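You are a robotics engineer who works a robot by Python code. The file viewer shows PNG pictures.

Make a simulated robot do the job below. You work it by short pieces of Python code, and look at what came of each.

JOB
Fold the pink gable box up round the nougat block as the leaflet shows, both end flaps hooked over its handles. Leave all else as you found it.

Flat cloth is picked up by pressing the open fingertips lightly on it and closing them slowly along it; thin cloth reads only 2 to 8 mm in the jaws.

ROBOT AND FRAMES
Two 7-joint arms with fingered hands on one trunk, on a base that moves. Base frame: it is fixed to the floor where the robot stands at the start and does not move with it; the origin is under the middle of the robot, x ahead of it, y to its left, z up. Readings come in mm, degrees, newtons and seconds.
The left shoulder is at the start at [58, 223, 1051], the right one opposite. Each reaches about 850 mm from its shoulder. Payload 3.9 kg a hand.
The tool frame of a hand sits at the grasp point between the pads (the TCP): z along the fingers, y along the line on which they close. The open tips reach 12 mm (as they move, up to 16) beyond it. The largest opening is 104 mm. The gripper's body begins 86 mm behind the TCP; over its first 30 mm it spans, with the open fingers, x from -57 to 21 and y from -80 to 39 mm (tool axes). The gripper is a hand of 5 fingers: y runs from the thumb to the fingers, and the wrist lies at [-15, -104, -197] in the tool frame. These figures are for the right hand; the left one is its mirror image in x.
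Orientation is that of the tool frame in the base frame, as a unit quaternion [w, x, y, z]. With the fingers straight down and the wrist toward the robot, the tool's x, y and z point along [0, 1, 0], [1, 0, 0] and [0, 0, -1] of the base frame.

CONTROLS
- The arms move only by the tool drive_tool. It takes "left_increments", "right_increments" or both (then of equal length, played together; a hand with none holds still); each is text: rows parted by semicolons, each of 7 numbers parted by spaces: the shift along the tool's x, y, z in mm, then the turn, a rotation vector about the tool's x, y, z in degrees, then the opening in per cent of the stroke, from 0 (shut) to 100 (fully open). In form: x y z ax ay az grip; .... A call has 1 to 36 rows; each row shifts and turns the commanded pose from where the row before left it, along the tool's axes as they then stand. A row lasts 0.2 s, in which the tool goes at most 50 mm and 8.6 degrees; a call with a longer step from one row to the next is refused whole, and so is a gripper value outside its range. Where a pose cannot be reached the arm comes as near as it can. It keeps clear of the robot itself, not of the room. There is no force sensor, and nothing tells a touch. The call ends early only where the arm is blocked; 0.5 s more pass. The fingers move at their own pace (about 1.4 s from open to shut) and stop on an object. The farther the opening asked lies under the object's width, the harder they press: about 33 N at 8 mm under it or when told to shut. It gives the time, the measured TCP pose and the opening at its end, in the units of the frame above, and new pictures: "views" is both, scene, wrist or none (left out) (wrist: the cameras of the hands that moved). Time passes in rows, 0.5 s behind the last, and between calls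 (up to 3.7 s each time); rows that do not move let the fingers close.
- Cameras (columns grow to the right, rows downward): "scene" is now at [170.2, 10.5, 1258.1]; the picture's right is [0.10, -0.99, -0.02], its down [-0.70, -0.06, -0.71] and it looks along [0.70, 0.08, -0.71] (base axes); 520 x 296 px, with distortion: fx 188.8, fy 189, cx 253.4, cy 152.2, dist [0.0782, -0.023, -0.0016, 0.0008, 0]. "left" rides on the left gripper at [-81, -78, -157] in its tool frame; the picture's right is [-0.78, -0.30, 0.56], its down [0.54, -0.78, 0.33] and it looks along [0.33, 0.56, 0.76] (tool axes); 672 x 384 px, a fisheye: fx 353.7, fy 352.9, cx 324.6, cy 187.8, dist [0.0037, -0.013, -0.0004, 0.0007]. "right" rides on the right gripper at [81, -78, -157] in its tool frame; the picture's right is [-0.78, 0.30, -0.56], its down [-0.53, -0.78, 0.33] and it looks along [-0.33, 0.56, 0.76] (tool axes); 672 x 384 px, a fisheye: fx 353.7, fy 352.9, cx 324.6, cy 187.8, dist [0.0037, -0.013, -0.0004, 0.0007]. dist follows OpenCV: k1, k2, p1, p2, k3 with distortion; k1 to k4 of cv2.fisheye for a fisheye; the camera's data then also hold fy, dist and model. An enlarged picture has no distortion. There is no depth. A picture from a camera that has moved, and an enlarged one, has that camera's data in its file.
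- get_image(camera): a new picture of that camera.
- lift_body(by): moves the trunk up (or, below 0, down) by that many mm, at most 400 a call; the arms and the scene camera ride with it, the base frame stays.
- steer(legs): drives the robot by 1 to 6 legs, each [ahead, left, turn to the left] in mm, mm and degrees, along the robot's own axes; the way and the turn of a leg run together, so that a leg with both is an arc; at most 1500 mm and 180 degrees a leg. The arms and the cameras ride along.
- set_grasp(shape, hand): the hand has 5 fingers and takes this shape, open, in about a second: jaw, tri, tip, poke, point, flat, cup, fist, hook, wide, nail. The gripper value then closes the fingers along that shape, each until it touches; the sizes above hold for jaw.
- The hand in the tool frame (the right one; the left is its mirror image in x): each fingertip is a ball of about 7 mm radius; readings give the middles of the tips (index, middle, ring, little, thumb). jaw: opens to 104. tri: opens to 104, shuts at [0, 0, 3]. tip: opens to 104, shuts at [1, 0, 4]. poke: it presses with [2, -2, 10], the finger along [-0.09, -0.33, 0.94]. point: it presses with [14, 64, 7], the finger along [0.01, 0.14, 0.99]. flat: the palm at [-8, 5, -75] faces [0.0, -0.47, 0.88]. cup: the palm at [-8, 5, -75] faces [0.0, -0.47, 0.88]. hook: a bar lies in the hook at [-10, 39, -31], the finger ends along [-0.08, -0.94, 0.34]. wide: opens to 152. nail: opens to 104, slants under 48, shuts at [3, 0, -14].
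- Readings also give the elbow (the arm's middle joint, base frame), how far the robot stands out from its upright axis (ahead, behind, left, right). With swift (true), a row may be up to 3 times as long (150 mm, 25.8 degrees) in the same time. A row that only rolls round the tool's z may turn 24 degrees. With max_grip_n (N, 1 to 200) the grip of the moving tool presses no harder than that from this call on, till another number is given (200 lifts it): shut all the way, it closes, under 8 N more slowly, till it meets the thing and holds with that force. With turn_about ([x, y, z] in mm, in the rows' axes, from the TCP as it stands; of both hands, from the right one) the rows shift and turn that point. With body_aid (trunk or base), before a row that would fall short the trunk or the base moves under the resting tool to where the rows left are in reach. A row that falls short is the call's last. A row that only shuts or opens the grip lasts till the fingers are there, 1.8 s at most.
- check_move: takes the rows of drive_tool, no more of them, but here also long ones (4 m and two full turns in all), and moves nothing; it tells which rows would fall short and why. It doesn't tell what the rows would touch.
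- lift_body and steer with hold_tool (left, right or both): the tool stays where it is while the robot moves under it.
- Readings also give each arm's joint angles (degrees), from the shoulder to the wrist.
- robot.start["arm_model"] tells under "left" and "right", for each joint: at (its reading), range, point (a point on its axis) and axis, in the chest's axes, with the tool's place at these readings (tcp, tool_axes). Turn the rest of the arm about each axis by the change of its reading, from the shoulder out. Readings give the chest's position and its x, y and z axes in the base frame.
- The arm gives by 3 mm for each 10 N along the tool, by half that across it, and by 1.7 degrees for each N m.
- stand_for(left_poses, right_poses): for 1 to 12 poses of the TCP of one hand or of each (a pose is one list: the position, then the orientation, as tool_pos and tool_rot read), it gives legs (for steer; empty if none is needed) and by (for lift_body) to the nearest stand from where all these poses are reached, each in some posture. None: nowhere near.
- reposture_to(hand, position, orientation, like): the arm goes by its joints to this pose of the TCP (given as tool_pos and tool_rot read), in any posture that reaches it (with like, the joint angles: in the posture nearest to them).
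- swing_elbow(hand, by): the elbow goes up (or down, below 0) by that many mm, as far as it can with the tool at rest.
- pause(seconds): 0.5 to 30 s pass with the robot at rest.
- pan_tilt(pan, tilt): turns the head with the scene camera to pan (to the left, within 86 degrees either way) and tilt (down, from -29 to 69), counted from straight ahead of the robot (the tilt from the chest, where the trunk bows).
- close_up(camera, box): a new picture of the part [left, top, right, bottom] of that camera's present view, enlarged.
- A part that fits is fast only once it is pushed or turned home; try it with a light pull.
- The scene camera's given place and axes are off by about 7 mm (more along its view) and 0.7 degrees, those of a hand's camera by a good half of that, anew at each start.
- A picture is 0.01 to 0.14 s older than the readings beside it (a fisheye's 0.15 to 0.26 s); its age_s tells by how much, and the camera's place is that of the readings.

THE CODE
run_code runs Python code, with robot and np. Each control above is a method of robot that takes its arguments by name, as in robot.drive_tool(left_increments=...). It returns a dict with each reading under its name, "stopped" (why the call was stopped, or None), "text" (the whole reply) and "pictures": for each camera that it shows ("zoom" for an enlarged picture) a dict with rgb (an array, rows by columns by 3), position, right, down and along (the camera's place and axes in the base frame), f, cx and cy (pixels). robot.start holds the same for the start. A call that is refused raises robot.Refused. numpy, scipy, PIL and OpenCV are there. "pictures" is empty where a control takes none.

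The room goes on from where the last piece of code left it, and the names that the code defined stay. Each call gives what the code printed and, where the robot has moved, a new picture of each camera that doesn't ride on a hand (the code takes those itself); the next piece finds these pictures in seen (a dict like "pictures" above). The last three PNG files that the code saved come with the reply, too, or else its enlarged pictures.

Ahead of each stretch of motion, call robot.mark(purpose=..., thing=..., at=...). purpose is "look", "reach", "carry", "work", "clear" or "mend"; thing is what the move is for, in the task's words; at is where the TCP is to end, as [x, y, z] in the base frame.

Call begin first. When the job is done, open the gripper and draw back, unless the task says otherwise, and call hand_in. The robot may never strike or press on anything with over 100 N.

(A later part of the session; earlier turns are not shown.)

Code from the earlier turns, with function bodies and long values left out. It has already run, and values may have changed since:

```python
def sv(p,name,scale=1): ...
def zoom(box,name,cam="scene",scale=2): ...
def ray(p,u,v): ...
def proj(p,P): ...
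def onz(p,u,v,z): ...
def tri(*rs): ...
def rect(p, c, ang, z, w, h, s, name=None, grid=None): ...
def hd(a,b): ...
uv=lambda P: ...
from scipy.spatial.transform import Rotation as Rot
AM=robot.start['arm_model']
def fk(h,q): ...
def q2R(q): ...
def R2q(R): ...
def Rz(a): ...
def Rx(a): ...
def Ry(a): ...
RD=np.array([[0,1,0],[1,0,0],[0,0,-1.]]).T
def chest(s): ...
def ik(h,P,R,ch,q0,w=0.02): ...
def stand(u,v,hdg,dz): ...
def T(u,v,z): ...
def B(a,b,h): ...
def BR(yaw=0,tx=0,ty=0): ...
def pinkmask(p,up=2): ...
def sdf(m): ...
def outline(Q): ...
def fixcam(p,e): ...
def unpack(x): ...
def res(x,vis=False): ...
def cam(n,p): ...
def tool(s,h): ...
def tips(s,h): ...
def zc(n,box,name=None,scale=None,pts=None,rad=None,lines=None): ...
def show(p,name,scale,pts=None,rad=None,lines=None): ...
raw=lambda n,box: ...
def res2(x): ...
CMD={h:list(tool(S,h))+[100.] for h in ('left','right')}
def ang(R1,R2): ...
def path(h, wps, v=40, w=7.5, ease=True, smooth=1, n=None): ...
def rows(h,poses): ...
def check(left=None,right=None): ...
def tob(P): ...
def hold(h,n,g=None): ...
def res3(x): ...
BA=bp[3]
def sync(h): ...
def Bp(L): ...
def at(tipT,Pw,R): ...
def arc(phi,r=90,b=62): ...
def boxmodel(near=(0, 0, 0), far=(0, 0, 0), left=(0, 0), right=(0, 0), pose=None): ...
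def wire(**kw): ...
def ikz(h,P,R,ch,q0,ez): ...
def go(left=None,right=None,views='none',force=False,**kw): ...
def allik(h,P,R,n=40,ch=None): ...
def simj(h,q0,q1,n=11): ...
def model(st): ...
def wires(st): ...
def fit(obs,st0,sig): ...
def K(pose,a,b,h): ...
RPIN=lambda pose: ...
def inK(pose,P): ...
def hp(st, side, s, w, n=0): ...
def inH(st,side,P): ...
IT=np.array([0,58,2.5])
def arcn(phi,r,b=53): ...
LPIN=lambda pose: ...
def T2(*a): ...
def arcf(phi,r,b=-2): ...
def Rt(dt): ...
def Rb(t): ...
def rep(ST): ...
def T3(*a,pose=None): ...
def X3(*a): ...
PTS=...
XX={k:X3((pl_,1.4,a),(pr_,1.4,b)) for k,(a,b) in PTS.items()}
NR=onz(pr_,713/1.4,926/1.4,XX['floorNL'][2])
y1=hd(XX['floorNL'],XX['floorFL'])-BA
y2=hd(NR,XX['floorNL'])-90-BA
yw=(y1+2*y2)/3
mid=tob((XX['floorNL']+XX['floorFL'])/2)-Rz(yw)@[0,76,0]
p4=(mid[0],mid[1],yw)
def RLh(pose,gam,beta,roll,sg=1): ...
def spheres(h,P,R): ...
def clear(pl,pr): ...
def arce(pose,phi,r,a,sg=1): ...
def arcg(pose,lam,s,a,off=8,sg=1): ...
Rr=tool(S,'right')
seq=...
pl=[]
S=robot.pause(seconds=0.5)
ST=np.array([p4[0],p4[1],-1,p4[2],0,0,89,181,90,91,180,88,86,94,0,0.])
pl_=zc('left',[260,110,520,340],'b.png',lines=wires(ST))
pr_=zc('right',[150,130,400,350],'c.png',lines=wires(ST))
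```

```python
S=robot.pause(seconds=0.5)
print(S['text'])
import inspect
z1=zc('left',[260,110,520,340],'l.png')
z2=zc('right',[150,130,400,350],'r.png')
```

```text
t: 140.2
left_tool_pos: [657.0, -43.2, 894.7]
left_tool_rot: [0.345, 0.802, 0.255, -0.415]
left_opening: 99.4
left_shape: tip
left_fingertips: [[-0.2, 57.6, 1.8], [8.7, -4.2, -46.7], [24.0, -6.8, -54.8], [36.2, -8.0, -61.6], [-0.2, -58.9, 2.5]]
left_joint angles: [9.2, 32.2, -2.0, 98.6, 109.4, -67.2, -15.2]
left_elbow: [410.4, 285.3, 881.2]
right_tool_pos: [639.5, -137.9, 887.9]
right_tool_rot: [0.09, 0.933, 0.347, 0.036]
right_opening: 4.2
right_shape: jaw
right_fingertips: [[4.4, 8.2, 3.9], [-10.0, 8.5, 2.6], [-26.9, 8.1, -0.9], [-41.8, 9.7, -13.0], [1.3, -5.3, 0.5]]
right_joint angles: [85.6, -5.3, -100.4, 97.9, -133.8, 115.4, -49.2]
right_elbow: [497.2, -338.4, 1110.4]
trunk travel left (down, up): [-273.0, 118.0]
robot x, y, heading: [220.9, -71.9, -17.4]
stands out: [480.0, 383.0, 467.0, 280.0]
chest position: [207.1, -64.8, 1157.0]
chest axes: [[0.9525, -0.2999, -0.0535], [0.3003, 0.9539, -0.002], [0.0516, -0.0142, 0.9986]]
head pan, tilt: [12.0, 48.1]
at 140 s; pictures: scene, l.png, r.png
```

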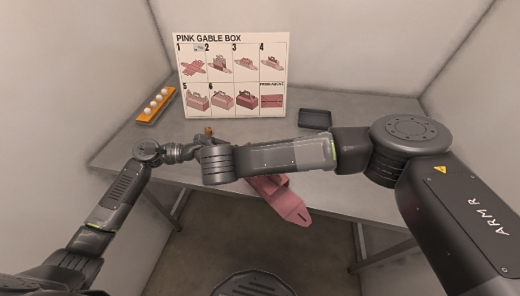

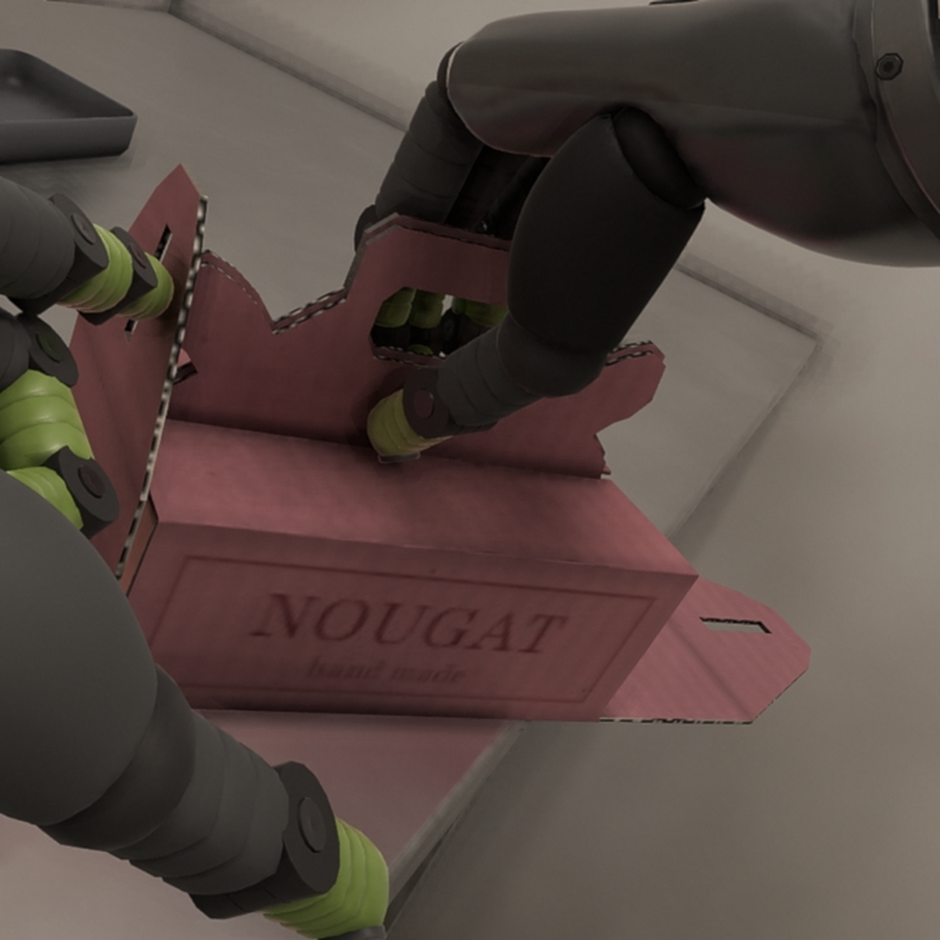

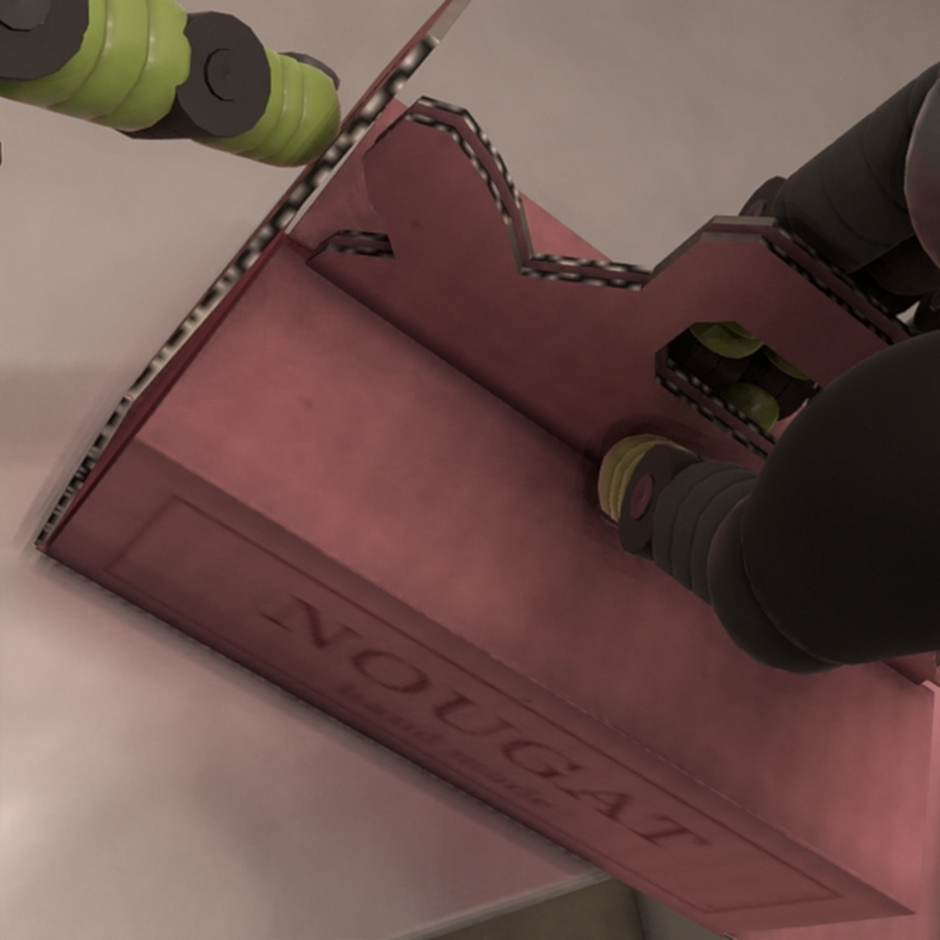

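```python
z1=zc('left',[260,135,370,245],'l.png')
z2=zc('right',[200,130,310,240],'r.png')
print(inK(p4,tips(S,'left')[0]), [inK(p4,t).round(1) for t in tips(S,'right')])
print(CMD['left'][0],tool(S,'left')[0],CMD['right'][0],tool(S,'right')[0])
print(inK(p4,z1['position']),inK(p4,z2['position']))
print(ST if 'ST' in globals() else None)
```

```text
[-16.4   84.88  94.26] [array([ 3.2, 10.3, 66.1]), array([ 4.1, -4. , 67.4]), array([  4.1, -21. ,  70.7]), array([  4.3, -36. ,  82.8]), array([-10.5,   6.4,  66.8])]
[659.1  -42.47 893.89] [657.  -43.2 894.7] [ 636.56 -138.91  884.89] [ 639.5 -137.9  887.9]
[-210.8   159.7   186.04] [-119.96   79.46  207.2 ]
[-33.05 -46.83  -1.   -30.91   0.     0.    89.   181.    90.    91.
 180.    88.    86.    94.     0.     0.  ]
at 140 s; pictures: l.png, r.png
```

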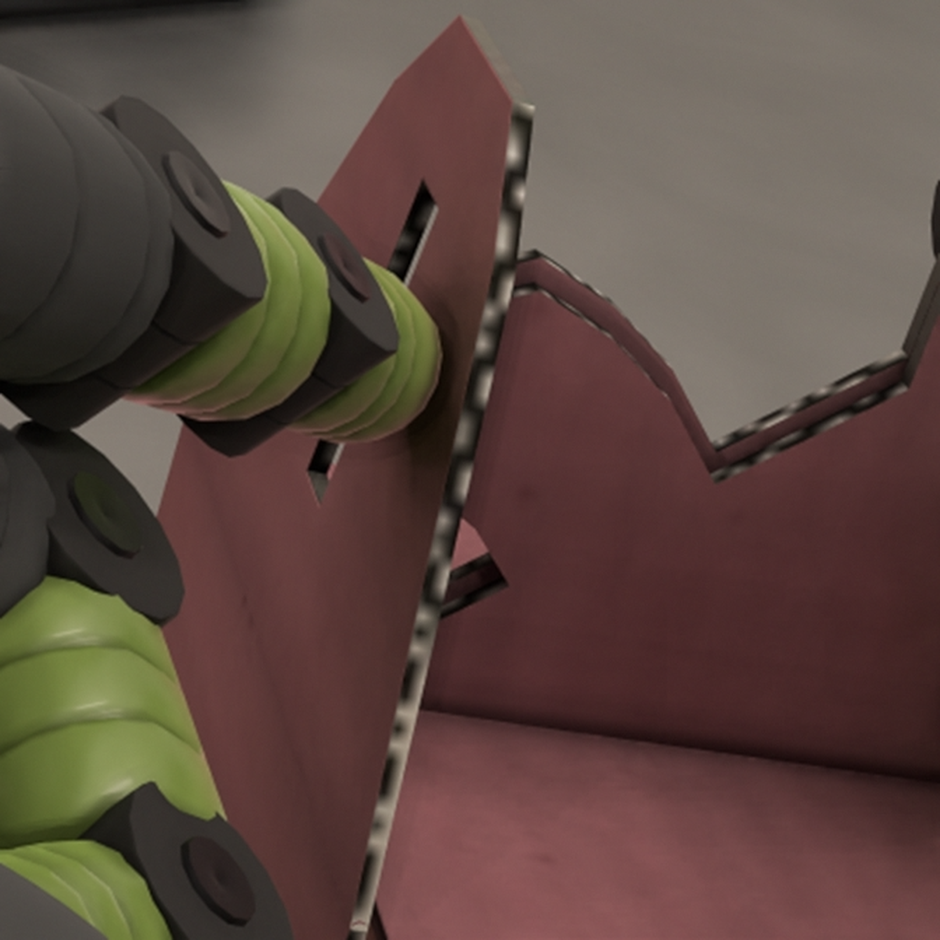

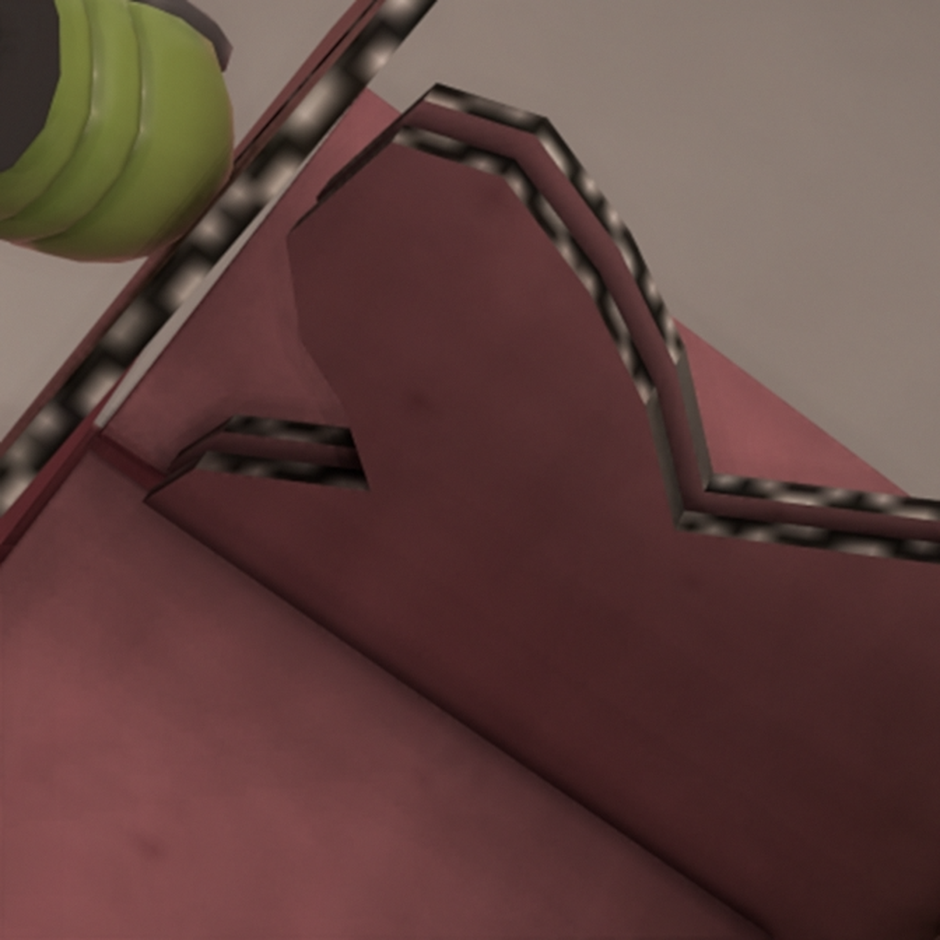

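```python
Rl=CMD['left'][1]
tipc=lambda h,T=IT: CMD[h][0]+CMD[h][1]@np.array(T,float)
print('cmd tip',inK(p4,tipc('left')))
Pm,Rm=tool(S,'left');offL=tipc('left')-tips(S,'left')[0];print(offL)
tgt=arcg(p4,14,36.5,-16)+offL
print(inK(p4,tgt))
robot.mark(purpose='work',thing='left end flap of the gable box',at=list(at(IT,tgt,Rl)))
go(left=path('left',[(at(IT,tgt,Rl),Rl,100)],n=3))
S=robot.pause(seconds=0.5)
print(inK(p4,tips(S,'left')[0]), [inK(p4,t).round(1) for t in tips(S,'right')])
z1=zc('left',[260,135,370,245],'l.png')
z2=zc('right',[200,120,320,240],'r.png')
z3=zc('right',[150,130,400,350],'r2.png')
```

```text
cmd tip [-15.    86.38  92.98]
[ 2.05 -0.21 -1.28]
[-14.6   76.43  92.07]
left t 141.2 rows 3 box [-58.8  46.8  74.3] err [-1.9 -0.8  0.8] rot [-0.3 -0.1  0. ] open 99.4 q [  8  32  -2 100 109 -66 -15] elbow v [305. 390.] 879
[-15.84  76.09  93.45] [array([ 3. ,  7.7, 66.5]), array([ 4. , -4.3, 67.4]), array([  4. , -21.3,  70.7]), array([  4.2, -36.3,  82.8]), array([-10.1,   4.8,  66.2])]
at 142 s; pictures: scene, l.png, r.png, r2.png
```

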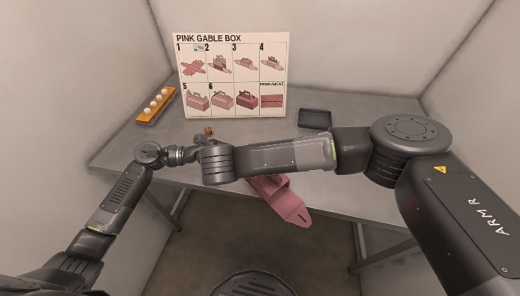

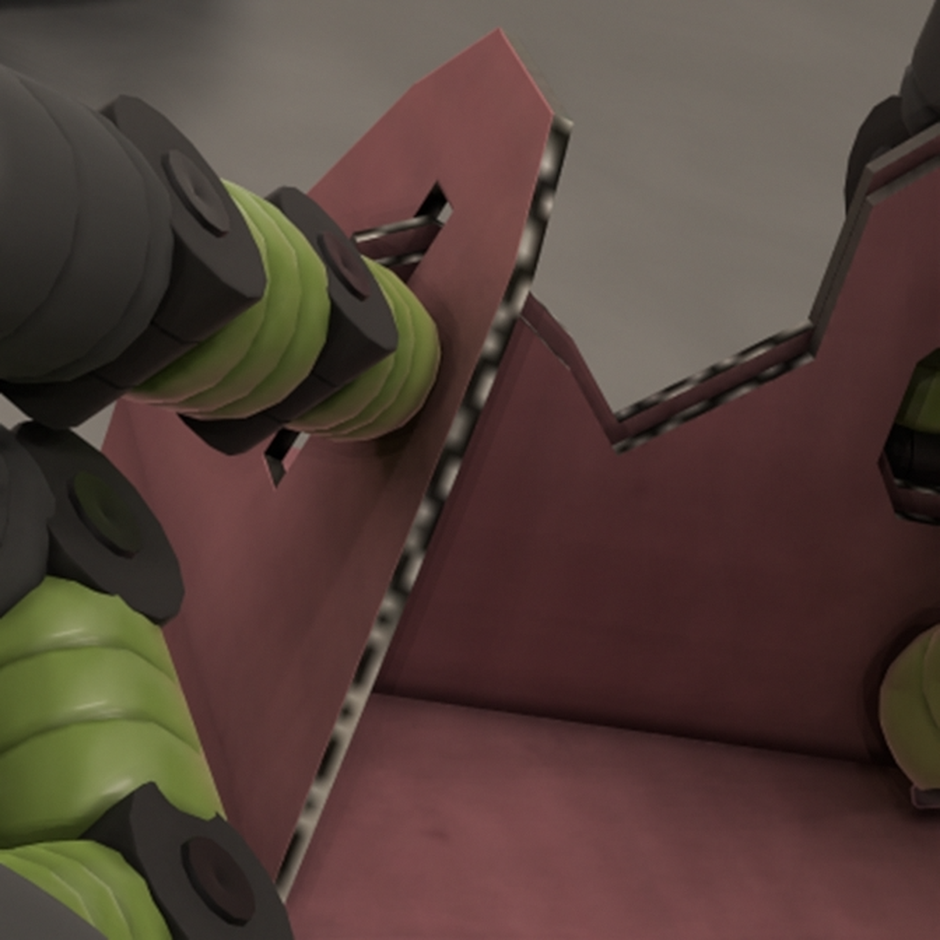

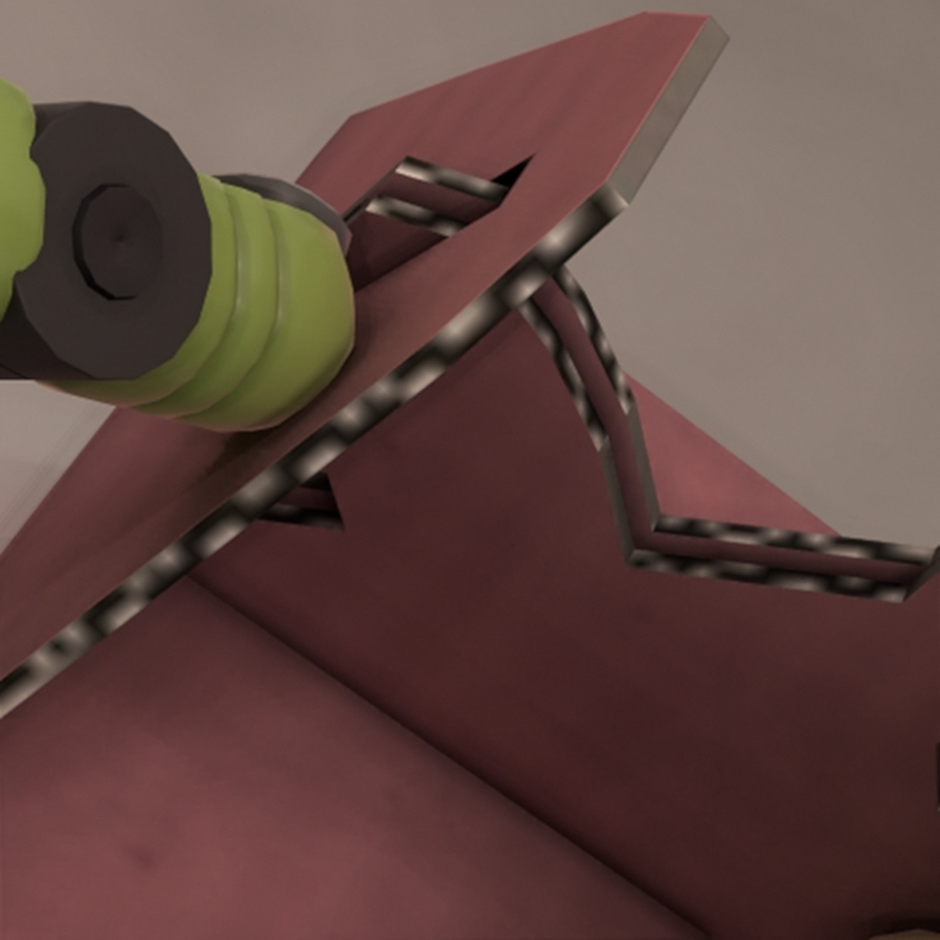

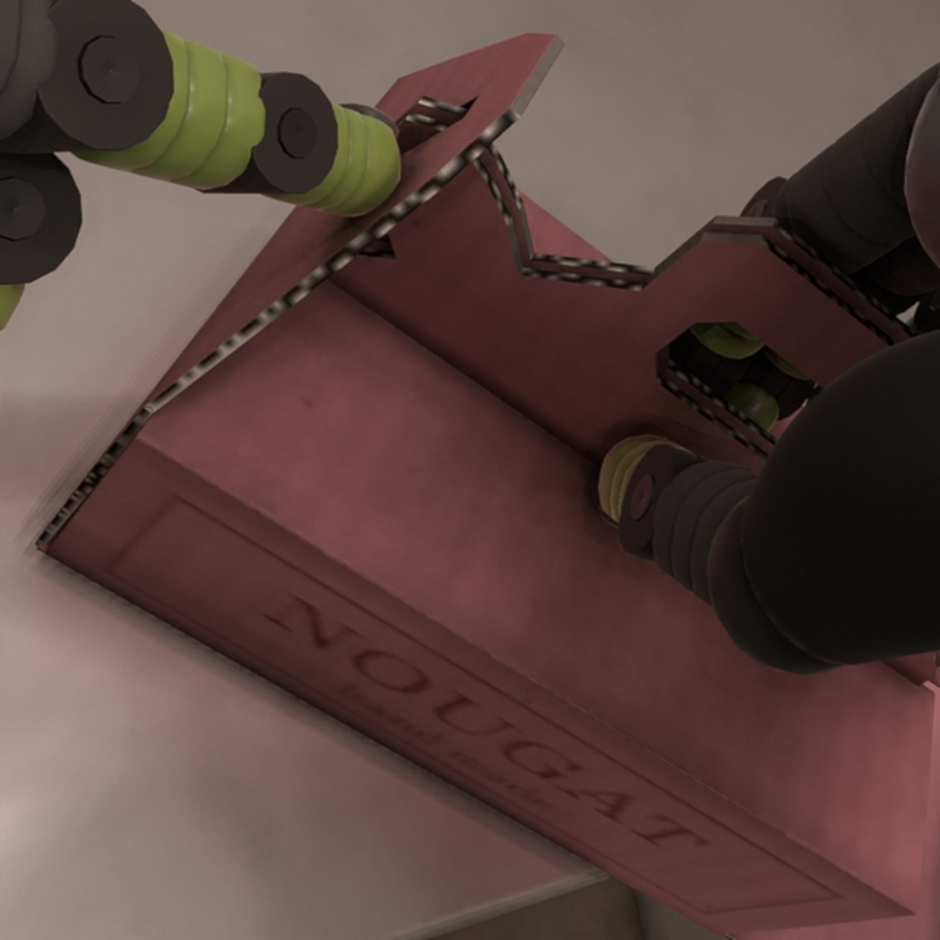

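```python
wps=[(at(IT,arcg(p4,l,36,-16)+offL,Rl),Rl,100) for l in (24,34,42,50)]
print(clear(wps[-1],CMD['right']))
robot.mark(purpose='work',thing='left end flap of the gable box',at=list(wps[-1][0]))
go(left=path('left',wps,n=6))
S=robot.pause(seconds=0.5)
print(inK(p4,tips(S,'left')[0]),inK(p4,tipc('left')), [inK(p4,t).round(1) for t in tips(S,'right')])
z1=zc('left',[250,110,480,340],'l.png')
z2=zc('right',[200,120,320,240],'r.png')
z3=zc('right',[150,130,400,350],'r2.png')
```

```text
(48, 0, 0)
left t 143.5 rows 6 box [-67.5  29.5  66.2] err [0.5 0.1 0.8] rot [-0.4 -0.2  0. ] open 97.5 q [  6  30  -3 103 107 -64 -15] elbow v [294. 385.] 874
[-19.1   53.86  83.24] [-14.6   55.07  83.99] [array([ 2.8,  9.3, 66.4]), array([ 2.2, -4.8, 66.6]), array([  3.5, -23.9,  69.4]), array([  4.1, -37.1,  82.6]), array([-10.5,   3.9,  66.1])]
at 146 s; pictures: scene, l.png, r.png, r2.png
```

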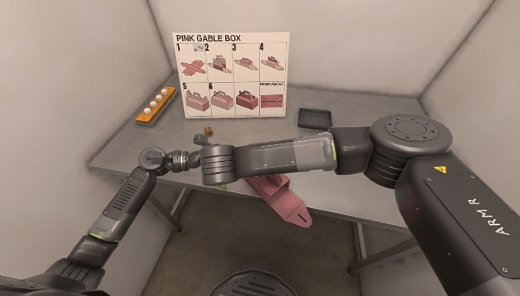

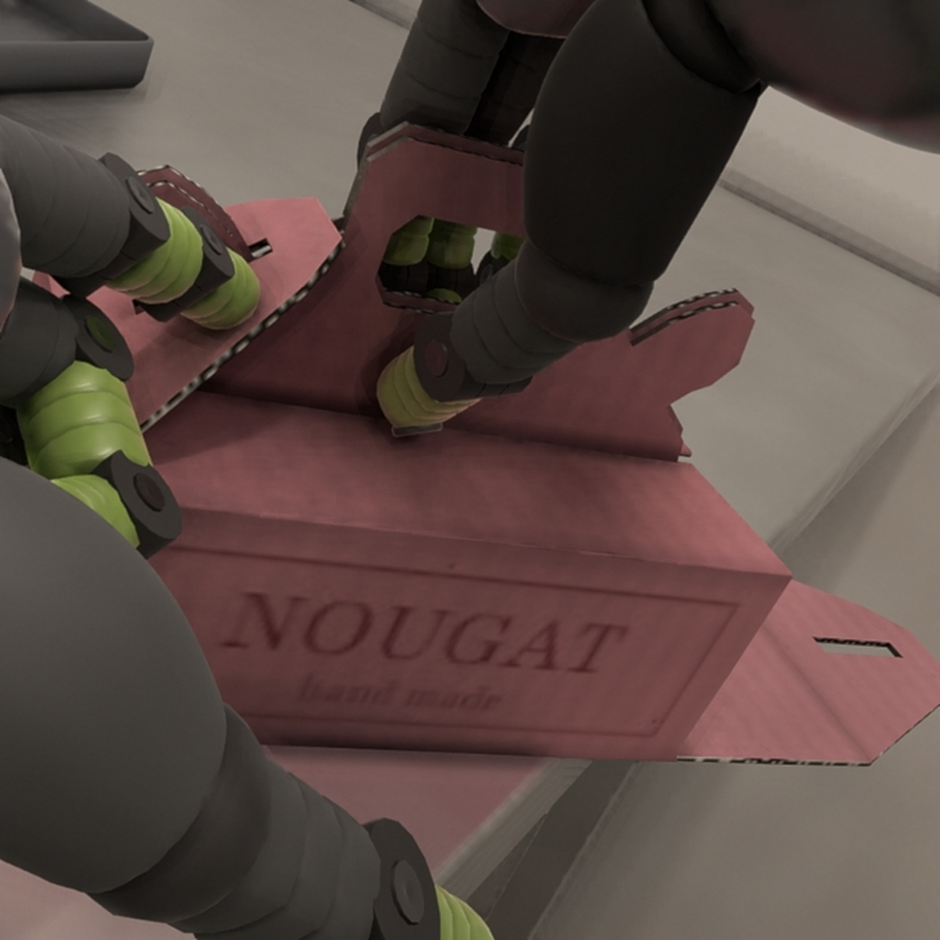

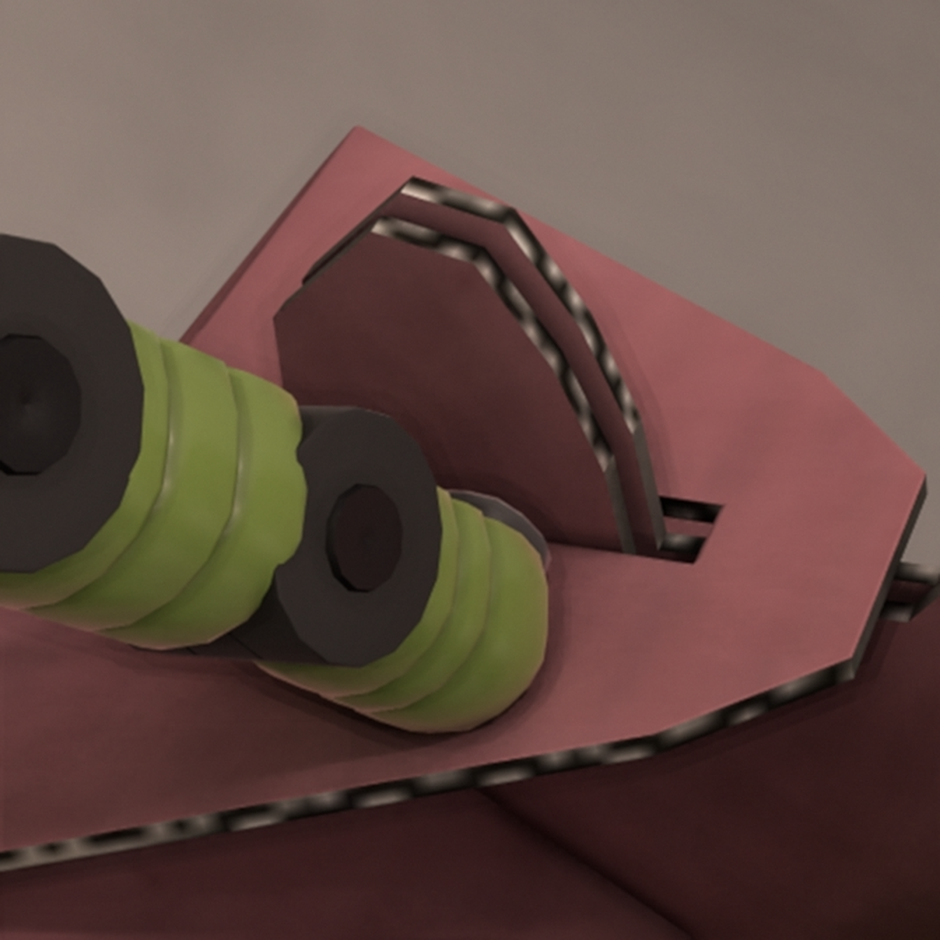

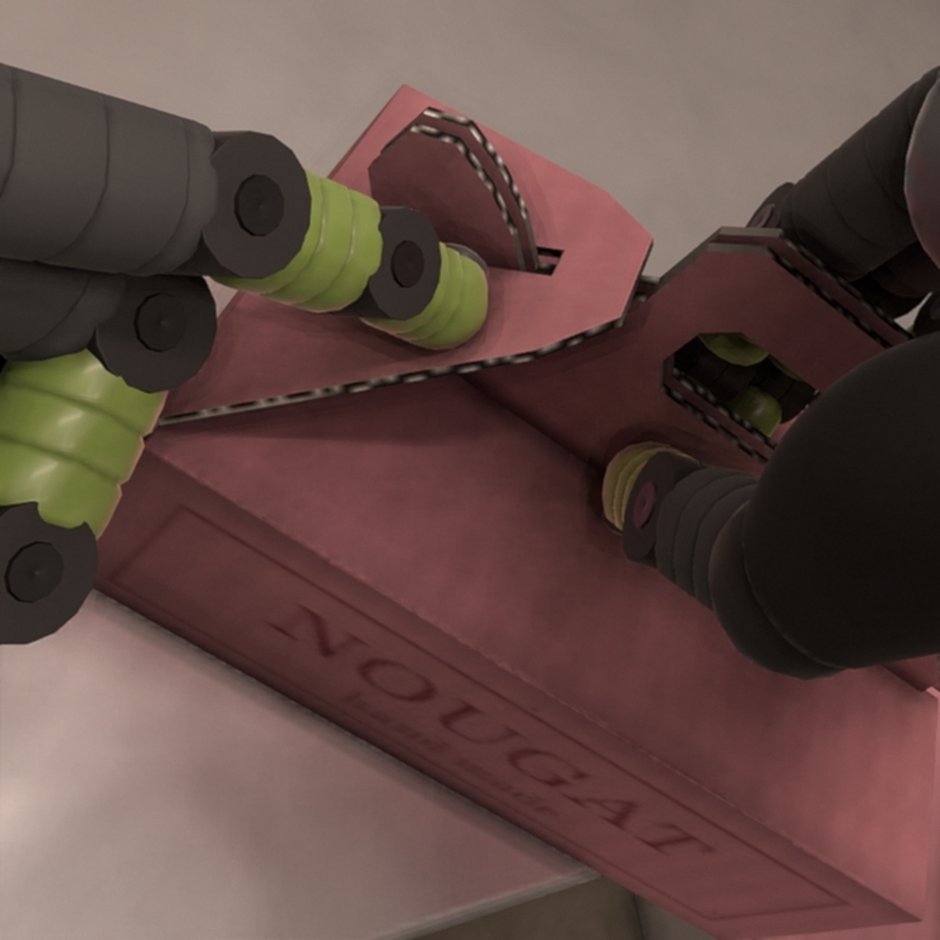

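```python
print(AM['right']['range'])
qR=np.array(S['right_joint angles']);ch=chest(S)
ITr=np.array([0,58,2.5])
def tipsR(pose=p4):
    return [K(pose,-15,-200,-10),arce(pose,-6,96,-15,-1),arce(pose,30,94,-15,-1),arce(pose,60,94,-15,-1),arcg(pose,0,36,-15,sg=-1),arcg(pose,50,36,-15,sg=-1)]
rg=np.array(AM['right']['range'])
for gam in (-30,0,20,40):
  for beta in (25,45,60):
    for roll in (0,22,50):
        R=RLh(p4,gam,beta,roll,-1);q=qR.copy();out=[]
        for T in tipsR():
            q,e,pts=ik('right',at(ITr,T,R),R,ch,q,w=0.02)
            out.append((round(e),int(np.minimum(q-rg[:,0],rg[:,1]-q).min())))
            if len(out)==2: q1=q.round().astype(int);el=round(pts[3][2])
        print(gam,beta,roll,out,q1,el)
```

```text
[[-66.0, 170.0], [-23.0, 147.0], [-147.0, 147.0], [2.0, 144.0], [-164.0, 164.0], [-115.0, 115.0], [-172.0, 172.0]]
-30 25 0 [(0, 0), (0, 0), (0, 1), (3, 0), (0, 0), (0, 0)] [ -28   47  -26  131 -164   10 -102] 949
-30 25 22 [(0, 2), (0, 1), (0, 3), (0, 4), (0, 4), (0, 3)] [ -19   53  -36  119 -163  -15 -116] 957
-30 25 50 [(0, 16), (0, 17), (0, 21), (0, 25), (0, 23), (0, 23)] [  20   59  -81  102 -147  -45 -144] 980
-30 45 0 [(0, 0), (0, 0), (27, 0), (34, 0), (19, 0), (12, 0)] [ -29   32  -19  142 -164   44 -123] 907
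-30 45 22 [(0, 0), (0, 0), (0, 1), (6, 0), (0, 0), (0, 3)] [ -23   53  -28  133 -163   15 -125] 962
-30 45 50 [(0, 19), (0, 19), (0, 15), (0, 11), (0, 12), (0, 16)] [  17   68  -72  119 -142  -17 -153] 1023
-30 60 0 [(24, 0), (14, 0), (46, 0), (38, 0), (14, 0), (0, 0)] [ -33  -11   -5  144 -164   69 -172] 884
-30 60 22 [(0, 0), (0, 0), (22, 0), (28, 0), (13, 0), (0, 0)] [ -21   45  -25  142 -164   42 -135] 932
-30 60 50 [(0, 0), (0, 3), (0, 5), (0, 3), (0, 5), (0, 10)] [  13   70  -61  130 -161    8 -137] 1032
0 25 0 [(69, 0), (57, 0), (40, 0), (16, 0), (0, 0), (0, 0)] [  85   -6 -147  138 -164  115   45] 1093
0 25 22 [(107, 0), (96, 0), (77, 0), (54, 0), (35, 0), (26, 0)] [  85   -7 -147  136 -164  115   26] 1095
0 25 50 [(153, 0), (143, 0), (123, 0), (100, 0), (83, 0), (76, 0)] [  87   -8 -147  134 -164  115    1] 1103
0 45 0 [(24, 0), (12, 0), (14, 0), (11, 0), (0, 2), (0, 8)] [  84   -4 -147  140 -164  115   33] 1090
0 45 22 [(63, 0), (53, 0), (36, 0), (19, 0), (0, 0), (0, 1)] [  85   -4 -147  140 -164  115   14] 1095
0 45 50 [(111, 0), (102, 0), (83, 0), (63, 0), (47, 0), (43, 0)] [  87   -6 -147  140 -164  115  -10] 1106
0 60 0 [(3, 0), (0, 3), (8, 0), (0, 0), (0, 6), (0, 9)] [  84    4 -137  141 -157  111   14] 1089
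0 60 22 [(30, 0), (21, 0), (26, 0), (24, 0), (0, 0), (0, 5)] [  86   -2 -147  142 -164  113    6] 1101
0 60 50 [(80, 0), (71, 0), (61, 0), (50, 0), (28, 0), (18, 0)] [  91   -2 -147  144 -164  108  -18] 1127
20 25 0 [(45, 0), (35, 0), (25, 0), (15, 0), (6, 0), (1, 0)] [  88  -23 -147  129 -136  115   71] 1111
20 25 22 [(87, 0), (76, 0), (58, 0), (44, 0), (32, 0), (25, 0)] [  82   -6 -147  129 -164  115   33] 1075
20 25 50 [(126, 0), (115, 0), (100, 0), (80, 0), (60, 0), (51, 0)] [  83   -7 -147  128 -164  115    6] 1083
20 45 0 [(1, 0), (0, 2), (0, 1), (0, 3), (0, 7), (0, 6)] [  89  -20 -144  131 -134  112   58] 1119
20 45 22 [(41, 0), (30, 0), (14, 0), (3, 0), (0, 0), (0, 0)] [  87  -19 -147  132 -141  115   39] 1110
20 45 50 [(80, 0), (68, 0), (53, 0), (29, 0), (12, 0), (2, 0)] [  84   -5 -147  135 -164  115   -1] 1088
20 60 0 [(0, 0), (0, 2), (0, 0), (0, 0), (0, 2), (0, 5)] [  86   -6 -130  131 -132  112   32] 1102
20 60 22 [(6, 0), (0, 1), (0, 0), (0, 3), (0, 7), (0, 10)] [  88  -16 -146  135 -141  113   31] 1115
20 60 50 [(43, 0), (32, 0), (20, 0), (11, 0), (0, 1), (0, 7)] [  85   -3 -147  139 -164  115   -7] 1092
40 25 0 [(29, 0), (26, 0), (25, 0), (21, 0), (19, 0), (19, 0)] [  85  -23 -143  118 -125  115   76] 1099
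40 25 22 [(63, 0), (57, 0), (55, 0), (49, 0), (44, 0), (41, 0)] [  85  -23 -147  118 -129  115   58] 1096
40 25 50 [(114, 0), (104, 0), (85, 0), (74, 0), (64, 0), (58, 0)] [  79   -5 -147  122 -164  115   12] 1063
40 45 0 [(0, 0), (0, 2), (0, 0), (0, 0), (0, 1), (0, 1)] [  87  -19 -134  119 -118  113   60] 1110
40 45 22 [(18, 0), (15, 0), (14, 0), (9, 0), (6, 0), (6, 0)] [  86  -23 -144  121 -125  115   49] 1101
40 45 50 [(58, 0), (49, 0), (38, 0), (29, 0), (21, 0), (17, 0)] [  87  -23 -147  126 -132  115   26] 1110
40 60 0 [(0, 0), (0, 1), (0, 0), (0, 0), (0, 1), (0, 2)] [  85   -8 -123  119 -117  113   40] 1098
40 60 22 [(0, 0), (0, 2), (0, 0), (0, 0), (0, 2), (0, 4)] [  88  -18 -135  123 -121  113   36] 1113
40 60 50 [(21, 0), (11, 0), (4, 0), (0, 1), (0, 2), (0, 1)] [  88  -22 -147  130 -133  115   23] 1111
at 146 s; pictures: none, as the robot has not moved
```

```python
Pl_,Rl_=tool(S,'left')
for nm,ql,qr in (('iPIP',(143,193),(255,203)),('iDIP',(213,245),(410,265)),('mPIP',(97,328),(158,320)),('mDIP',(148,488),(35,570))):
    X=X3((z1,1.4,ql),(z3,1.4,qr));print(nm,((X-Pl_)@Rl_).round(1),inK(p4,X).round(1))
print(S['left_fingertips'])
```

```text
iPIP [-14.8  43.7 -37.8] [-44.3  80.2 109.5]
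iDIP [ -9.6  50.2 -12. ] [-28.8  62.   96.7]
mPIP [  2.8  33.1 -31.4] [-48.1  81.5  88.5]
mDIP [  1.9   5.3 -31.3] [-73.9  76.   79.6]
[[-0.1, 53.1, 3.6], [8.7, -4.2, -46.7], [24.0, -6.8, -54.8], [36.2, -8.0, -61.6], [-0.2, -58.9, 2.5]]
at 146 s; pictures: none, as the robot has not moved
```

```python
HS=[((5,48,-38),10),((8,35,-78),13),((-12,33,-31),10),((-10,5,-31),9),((-30,30,-38),10),((-26,3,-38),9),((-46,22,-50),10),((-40,0,-48),9),((0,-59,2.5),8),((0,-55,-25),11),((0,-55,-50),14),
    ((81,-78,-157),30),((-15,-62,-140),42),((-15,-104,-197),50),((-18,-10,-100),38),((0,-60,-75),18),((-18,30,-78),30)]
HC=np.array([c for c,r in HS],float);HR=np.array([r for c,r in HS],float)
def dense(st):
    m=model(st);pts=[]
    for k,v in m.items():
        if k.endswith('h'): continue
        c=v.mean(0)
        for a_,b_ in zip(v,np.roll(v,-1,0)):
            for t in np.linspace(0,1,max(2,int(np.linalg.norm(b_-a_)/8)),endpoint=False):
                e=a_+(b_-a_)*t
                for u in (0,.33,.66): pts.append(e+(c-e)*u)
    return np.array(pts)
def dtable(P):
    q=tob(P);da=-(q[...,0]+99.3+0.084*q[...,1]);dh=np.maximum(q[...,2]+2,-(q[...,2]+32))
    return np.where((da>0)&(dh>0),np.hypot(da,dh),np.maximum(da,dh))
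stages=[(0,0),(0,0),(25,32),(55,64),(87,92),(90,140)]
DS=[dense([p4[0],p4[1],-1,p4[2],0,0,90,180,90,90,180,90,90,142,w,g]) for w,g in stages]
def TR(pose,a): return [K(pose,a,-198,-11),arce(pose,-6,96,a,-1),arce(pose,24,94,a,-1),arce(pose,55,94,a,-1),arcg(pose,0,36,a,sg=-1),arcg(pose,50,36,a,sg=-1)]
LS=spheres('left',*tool(S,'left'))
res=[]
for a_ in (-15,15):
 for gam in range(-60,81,20):
  for beta in (20,35,50,65):
    for roll in range(-80,61,20):
        R=RLh(p4,gam,beta,roll,-1);cl=[]
        for T,D in zip(TR(p4,a_),DS):
            P=at(ITr,T,R);C=P+HC@R.T
            cl.append((round((dtable(C)-HR).min()),round((np.linalg.norm(C[:,None]-D[None],axis=2).min(1)-HR).min())))
        ct=min(c[0] for c in cl);cb=min(c[1] for c in cl)
        if ct<12 or cb<6: continue
        q=qR.copy();mg=[];bad=False
        for i,T in enumerate(TR(p4,a_)):
            if i in (2,): continue
            q,e,pts=ik('right',at(ITr,T,R),R,ch,q,w=0.02)
            if e>1: bad=True;break
            if i==0: q1=q.copy()
        if bad: continue
        res.append((a_,gam,beta,roll,ct,cb,round(ang(R,CMD['right'][1])),q1.round().astype(int),q.round().astype(int)))
for r in res: print(r)
```

```text
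, 65, -80, 32, 13, 145, array([  55,   24,  -66,  113, -109,  115,   77]), array([ 78,   3, -71,  82, -97, 113,  75]))
(-15, 60, 65, 0, 31, 16, 66, array([  82,   -4, -115,  111, -105,  115,   45]), array([  98,  -19, -108,   83,  -93,  114,   23]))
(-15, 60, 65, 20, 61, 19, 47, array([  84,  -11, -125,  115, -108,  115,   38]), array([ 100,  -22, -113,   91,  -98,  113,   14]))
(-15, 60, 65, 40, 61, 19, 29, array([  86,  -17, -134,  121, -113,  115,   31]), array([ 102,  -22, -117,  102, -105,  112,    5]))
(-15, 60, 65, 60, 67, 19, 17, array([  86,  -23, -144,  127, -120,  115,   25]), array([ 105,  -22, -121,  113, -113,  110,   -4]))
(-15, 80, 20, -80, 58, 16, 166, array([  78,   11, -108,  129, -128,  115,  139]), array([  93,   -4,  -96,  103, -112,  111,  124]))
(-15, 80, 20, -60, 55, 10, 149, array([  82,    1, -113,  118, -114,  115,  128]), array([  97,  -14, -103,   90, -103,  113,  108]))
(-15, 80, 35, -80, 53, 18, 165, array([  66,   22,  -88,  128, -126,  115,  119]), array([  85,    1,  -84,  100, -110,  112,  112]))
(-15, 80, 35, -60, 50, 13, 147, array([  75,   12,  -99,  118, -115,  115,  111]), array([  91,   -7,  -93,   88, -101,  113,   97]))
(-15, 80, 50, -80, 47, 15, 164, array([  56,   25,  -70,  122, -119,  115,  104]), array([  79,    4,  -73,   93, -105,  113,  102]))
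(-15, 80, 50, -60, 41, 16, 145, array([  68,   18,  -85,  114, -111,  115,   96]), array([ 87,  -3, -85,  82, -97, 113,  86]))
(-15, 80, 65, -80, 32, 10, 164, array([  51,   26,  -59,  113, -110,  115,   92]), array([ 75,   5, -66,  84, -98, 113,  92]))
(-15, 80, 65, -60, 26, 9, 144, array([  62,   21,  -75,  106, -104,  115,   83]), array([ 84,  -2, -79,  73, -91, 114,  76]))
(15, -60, 35, -80, 16, 15, 69, array([  68,   56,  -85,  129, -102,   69,  -50]), array([ 83,  30, -79, 110, -90,  80, -44]))
(15, -60, 35, -60, 18, 14, 65, array([  71,   65,  -96,  136, -114,   51,  -63]), array([ 86,  39, -87, 121, -99,  64, -54]))
(15, -60, 35, -40, 20, 16, 66, array([  74,   73, -108,  136, -124,   31,  -80]), array([  88,   47,  -97,  127, -111,   46,  -65]))
(15, -60, 50, -80, 23, 13, 55, array([  70,   45,  -86,  133, -114,   86,  -35]), array([  84,   21,  -79,  109, -100,   94,  -36]))
(15, -60, 50, -60, 25, 13, 50, array([  72,   55,  -96,  141, -128,   71,  -48]), array([  87,   29,  -86,  121, -108,   81,  -46]))
(15, -60, 50, -40, 27, 13, 51, array([  74,   65, -107,  143, -143,   52,  -63]), array([  90,   38,  -95,  129, -118,   64,  -57]))
(15, -60, 50, -20, 27, 16, 60, array([  76,   73, -117,  139, -152,   29,  -80]), array([  91,   46, -104,  132, -129,   45,  -71]))
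(15, -60, 50, 0, 18, 18, 72, array([  87,   74, -133,  130, -164,    5,  -87]), array([ 102,   49, -124,  129, -145,   18,  -76]))
(15, -60, 65, -80, 28, 10, 42, array([  70,   33,  -90,  133, -122,  103,  -25]), array([  83,   10,  -80,  107, -108,  109,  -31]))
(15, -60, 65, -60, 30, 12, 35, array([  73,   41, -100,  142, -136,   92,  -38]), array([  86,   18,  -86,  119, -114,   98,  -42]))
(15, -60, 65, 0, 27, 14, 64, array([  83,   72, -125,  139, -164,   28,  -94]), array([  98,   45, -113,  133, -137,   41,  -87]))
(15, -40, 20, -80, 15, 14, 89, array([  66,   67,  -90,  132, -101,   47,  -40]), array([ 81,  41, -83, 118, -93,  60, -26]))
(15, -40, 20, -60, 19, 14, 82, array([  67,   73, -101,  138, -127,   33,  -40]), array([  82,   46,  -90,  128, -114,   50,  -26]))
(15, -40, 20, -40, 22, 13, 77, array([  54,   77,  -99,  138, -164,   20,  -32]), array([  74,   51,  -91,  135, -140,   44,  -29]))
(15, -40, 20, -20, 24, 15, 77, array([  -6,   72,  -43,  132, -164,    7,  -63]), array([  29,   48,  -53,  135, -147,   43,  -67]))
(15, -40, 20, 0, 18, 18, 82, array([  28,   74,  -88,  122, -117,  -23, -125]), array([  78,   53, -119,  130,  -46,  -30, -172]))
(15, -40, 35, -80, 21, 13, 77, array([  66,   56,  -85,  135, -113,   69,  -24]), array([ 82,  30, -78, 115, -99,  80, -18]))
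(15, -40, 35, -60, 24, 12, 68, array([  67,   63,  -95,  142, -134,   59,  -29]), array([  83,   35,  -85,  126, -114,   72,  -23]))
(15, -40, 35, 0, 23, 16, 69, array([ -14,   69,  -36,  131, -164,    8,  -91]), array([  23,   45,  -48,  135, -150,   46,  -94]))
(15, -40, 35, 20, 13, 17, 79, array([  24,   74,  -80,  120, -132,  -19, -134]), array([  22,   51,  -51,  128, -137,   21, -124]))
(15, -40, 50, -80, 26, 12, 66, array([  66,   42,  -83,  134, -118,   91,  -14]), array([  80,   18,  -76,  109, -104,   99,  -15]))
(15, -40, 50, -60, 29, 12, 54, array([  67,   48,  -92,  142, -135,   84,  -23]), array([  82,   23,  -81,  121, -114,   93,  -23]))
(15, -40, 50, 20, 24, 14, 70, array([  -1,   74,  -47,  130, -164,    6, -110]), array([  34,   50,  -56,  133, -145,   41, -115]))
(15, -40, 65, -80, 29, 9, 56, array([  66,   29,  -85,  128, -120,  110,   -8]), array([  81,    7,  -79,  101, -107,  113,  -13]))
(15, -40, 65, -60, 32, 10, 41, array([  68,   33,  -94,  138, -133,  105,  -19]), array([  81,   11,  -81,  114, -116,  110,  -25]))
(15, -40, 65, 40, 13, 14, 80, array([  60,   78, -106,  130, -164,    5, -122]), array([  80,   55, -101,  130, -141,   27, -119]))
(15, -20, 20, -80, 26, 12, 99, array([  61,   67,  -89,  140, -128,   48,   -3]), array([  78,   39,  -81,  126, -112,   65,    7]))
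(15, -20, 35, -80, 28, 13, 88, array([  61,   53,  -81,  139, -124,   76,    2]), array([  77,   26,  -74,  118, -109,   87,    6]))
(15, -20, 35, 40, 30, 12, 76, array([ -25,   55,  -28,  118, -164,  -17, -130]), array([   1,   38,  -37,  128, -162,   18, -130]))
(15, -20, 35, 60, 15, 13, 90, array([  16,   67,  -75,  107, -143,  -39, -156]), array([  21,   51,  -58,  118, -130,   -5, -164]))
(15, -20, 50, -80, 30, 10, 79, array([  61,   38,  -78,  133, -121,   98,    6]), array([  76,   14,  -72,  107, -109,  106,    4]))
(15, -20, 50, -60, 33, 10, 64, array([  61,   40,  -87,  141, -138,   98,   -3]), array([  76,   15,  -76,  118, -120,  106,   -5]))
(15, -20, 50, 40, 34, 12, 68, array([ -28,   58,  -22,  129, -164,    5, -134]), array([   8,   37,  -37,  136, -160,   44, -134]))
(15, -20, 50, 60, 16, 13, 83, array([  -6,   69,  -44,  120, -164,  -14, -140]), array([  29,   54,  -59,  127, -153,   18, -138]))
(15, -20, 65, -60, 33, 7, 54, array([  63,   27,  -87,  132, -131,  114,   -2]), array([  83,    6,  -83,  106, -112,  112,   -6]))
(15, -20, 65, -40, 36, 7, 39, array([  65,   30,  -99,  140, -145,  110,  -12]), array([  81,    9,  -86,  118, -124,  112,  -17]))
(15, -20, 65, 60, 19, 12, 79, array([   7,   75,  -54,  131, -164,    8, -137]), array([  39,   51,  -60,  133, -143,   42, -142]))
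(15, 0, 35, -80, 36, 10, 102, array([  51,   47,  -73,  140, -134,   89,   23]), array([  70,   20,  -67,  119, -120,  101,   26]))
(15, 0, 50, -60, 37, 6, 78, array([  54,   31,  -79,  137, -140,  112,   13]), array([  76,    9,  -77,  112, -120,  112,   15]))
(15, 20, 35, -80, 42, 8, 117, array([  36,   35,  -59,  140, -145,  108,   34]), array([  65,   12,  -64,  116, -129,  112,   43]))
(15, 40, 35, -80, 43, 7, 132, array([  41,   30,  -64,  137, -148,  115,   57]), array([  73,   10,  -72,  112, -125,  112,   67]))
(15, 40, 50, -80, 36, 9, 129, array([  52,   28,  -66,  125, -126,  115,   59]), array([  77,    7,  -71,   97, -110,  112,   60]))
(15, 40, 65, -80, 29, 9, 126, array([  59,   25,  -69,  111, -110,  115,   56]), array([ 81,   3, -74,  80, -97, 113,  53]))
(15, 60, 35, -80, 38, 6, 149, array([  55,   28,  -77,  132, -138,  115,   87]), array([  79,    7,  -78,  105, -119,  112,   88]))
(15, 60, 50, -80, 32, 9, 147, array([  54,   27,  -67,  122, -123,  115,   79]), array([  78,    6,  -72,   94, -108,  113,   79]))
(15, 60, 65, -80, 26, 7, 145, array([  56,   26,  -64,  109, -109,  115,   71]), array([ 79,   4, -70,  79, -98, 113,  69]))
(15, 80, 50, -80, 29, 6, 164, array([  55,   27,  -67,  119, -120,  115,   97]), array([  79,    6,  -72,   90, -107,  113,   97]))
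(15, 80, 65, -80, 24, 10, 164, array([  51,   27,  -57,  109, -110,  115,   87]), array([ 76,   7, -66,  80, -99, 113,  87]))
at 146 s; pictures: none, as the robot has not moved
```

```python
for r in res:
    m=min(np.minimum(q-rg[:,0],rg[:,1]-q).min() for q in r[7:9])
    if m>=7: print(r[:7],m,r[7],r[8])
```

```text
(-15, -60, 35, -20, 30, 6, 72) 9.0 [  76   75 -123  135 -152   11  -77] [  88   50 -108  132 -134   29  -64]
(-15, -60, 50, -80, 40, 7, 55) 7.0 [  68   42  -87  137 -117   89  -29] [  82   18  -78  112 -101   96  -30]
(-15, -40, 20, 0, 43, 8, 82) 11.0 [ -15   66  -41  125 -151  -11 -101] [  10   43  -44  133 -150   28  -96]
(-15, -40, 20, 20, 34, 8, 89) 21.0 [  23   68  -87  112 -137  -37 -127] [  15   48  -53  123 -121    3 -140]
(-15, -40, 20, 40, 24, 8, 100) 13.0 [  27   62  -89   99 -151  -52 -128] [  37   51  -81  111 -141  -24 -128]
(-15, -40, 35, 20, 37, 10, 79) 9.0 [  -7   69  -48  123 -155  -12 -119] [  20   49  -52  131 -149   24 -114]
(-15, -40, 35, 40, 25, 9, 92) 14.0 [  32   70  -91  111 -150  -34 -134] [  41   56  -78  121 -141   -4 -131]
(-15, -40, 50, -80, 44, 9, 66) 7.0 [  64   38  -83  137 -120   95   -8] [  78   14  -75  112 -105  102  -10]
(15, -60, 35, -80, 16, 15, 69) 15.0 [  68   56  -85  129 -102   69  -50] [ 83  30 -79 110 -90  80 -44]
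(15, -60, 35, -60, 18, 14, 65) 8.0 [  71   65  -96  136 -114   51  -63] [ 86  39 -87 121 -99  64 -54]
(15, -60, 35, -40, 20, 16, 66) 8.0 [  74   73 -108  136 -124   31  -80] [  88   47  -97  127 -111   46  -65]
(15, -60, 50, -80, 23, 13, 55) 11.0 [  70   45  -86  133 -114   86  -35] [  84   21  -79  109 -100   94  -36]
(15, -40, 20, -80, 15, 14, 89) 12.0 [  66   67  -90  132 -101   47  -40] [ 81  41 -83 118 -93  60 -26]
(15, -40, 35, -80, 21, 13, 77) 9.0 [  66   56  -85  135 -113   69  -24] [ 82  30 -78 115 -99  80 -18]
(15, -40, 35, 20, 13, 17, 79) 16.0 [  24   74  -80  120 -132  -19 -134] [  22   51  -51  128 -137   21 -124]
(15, -40, 50, -80, 26, 12, 66) 10.0 [  66   42  -83  134 -118   91  -14] [  80   18  -76  109 -104   99  -15]
(15, -20, 35, 60, 15, 13, 90) 8.0 [  16   67  -75  107 -143  -39 -156] [  21   51  -58  118 -130   -5 -164]
(15, -20, 50, -80, 30, 10, 79) 9.0 [  61   38  -78  133 -121   98    6] [  76   14  -72  107 -109  106    4]
at 146 s; pictures: none, as the robot has not moved
```

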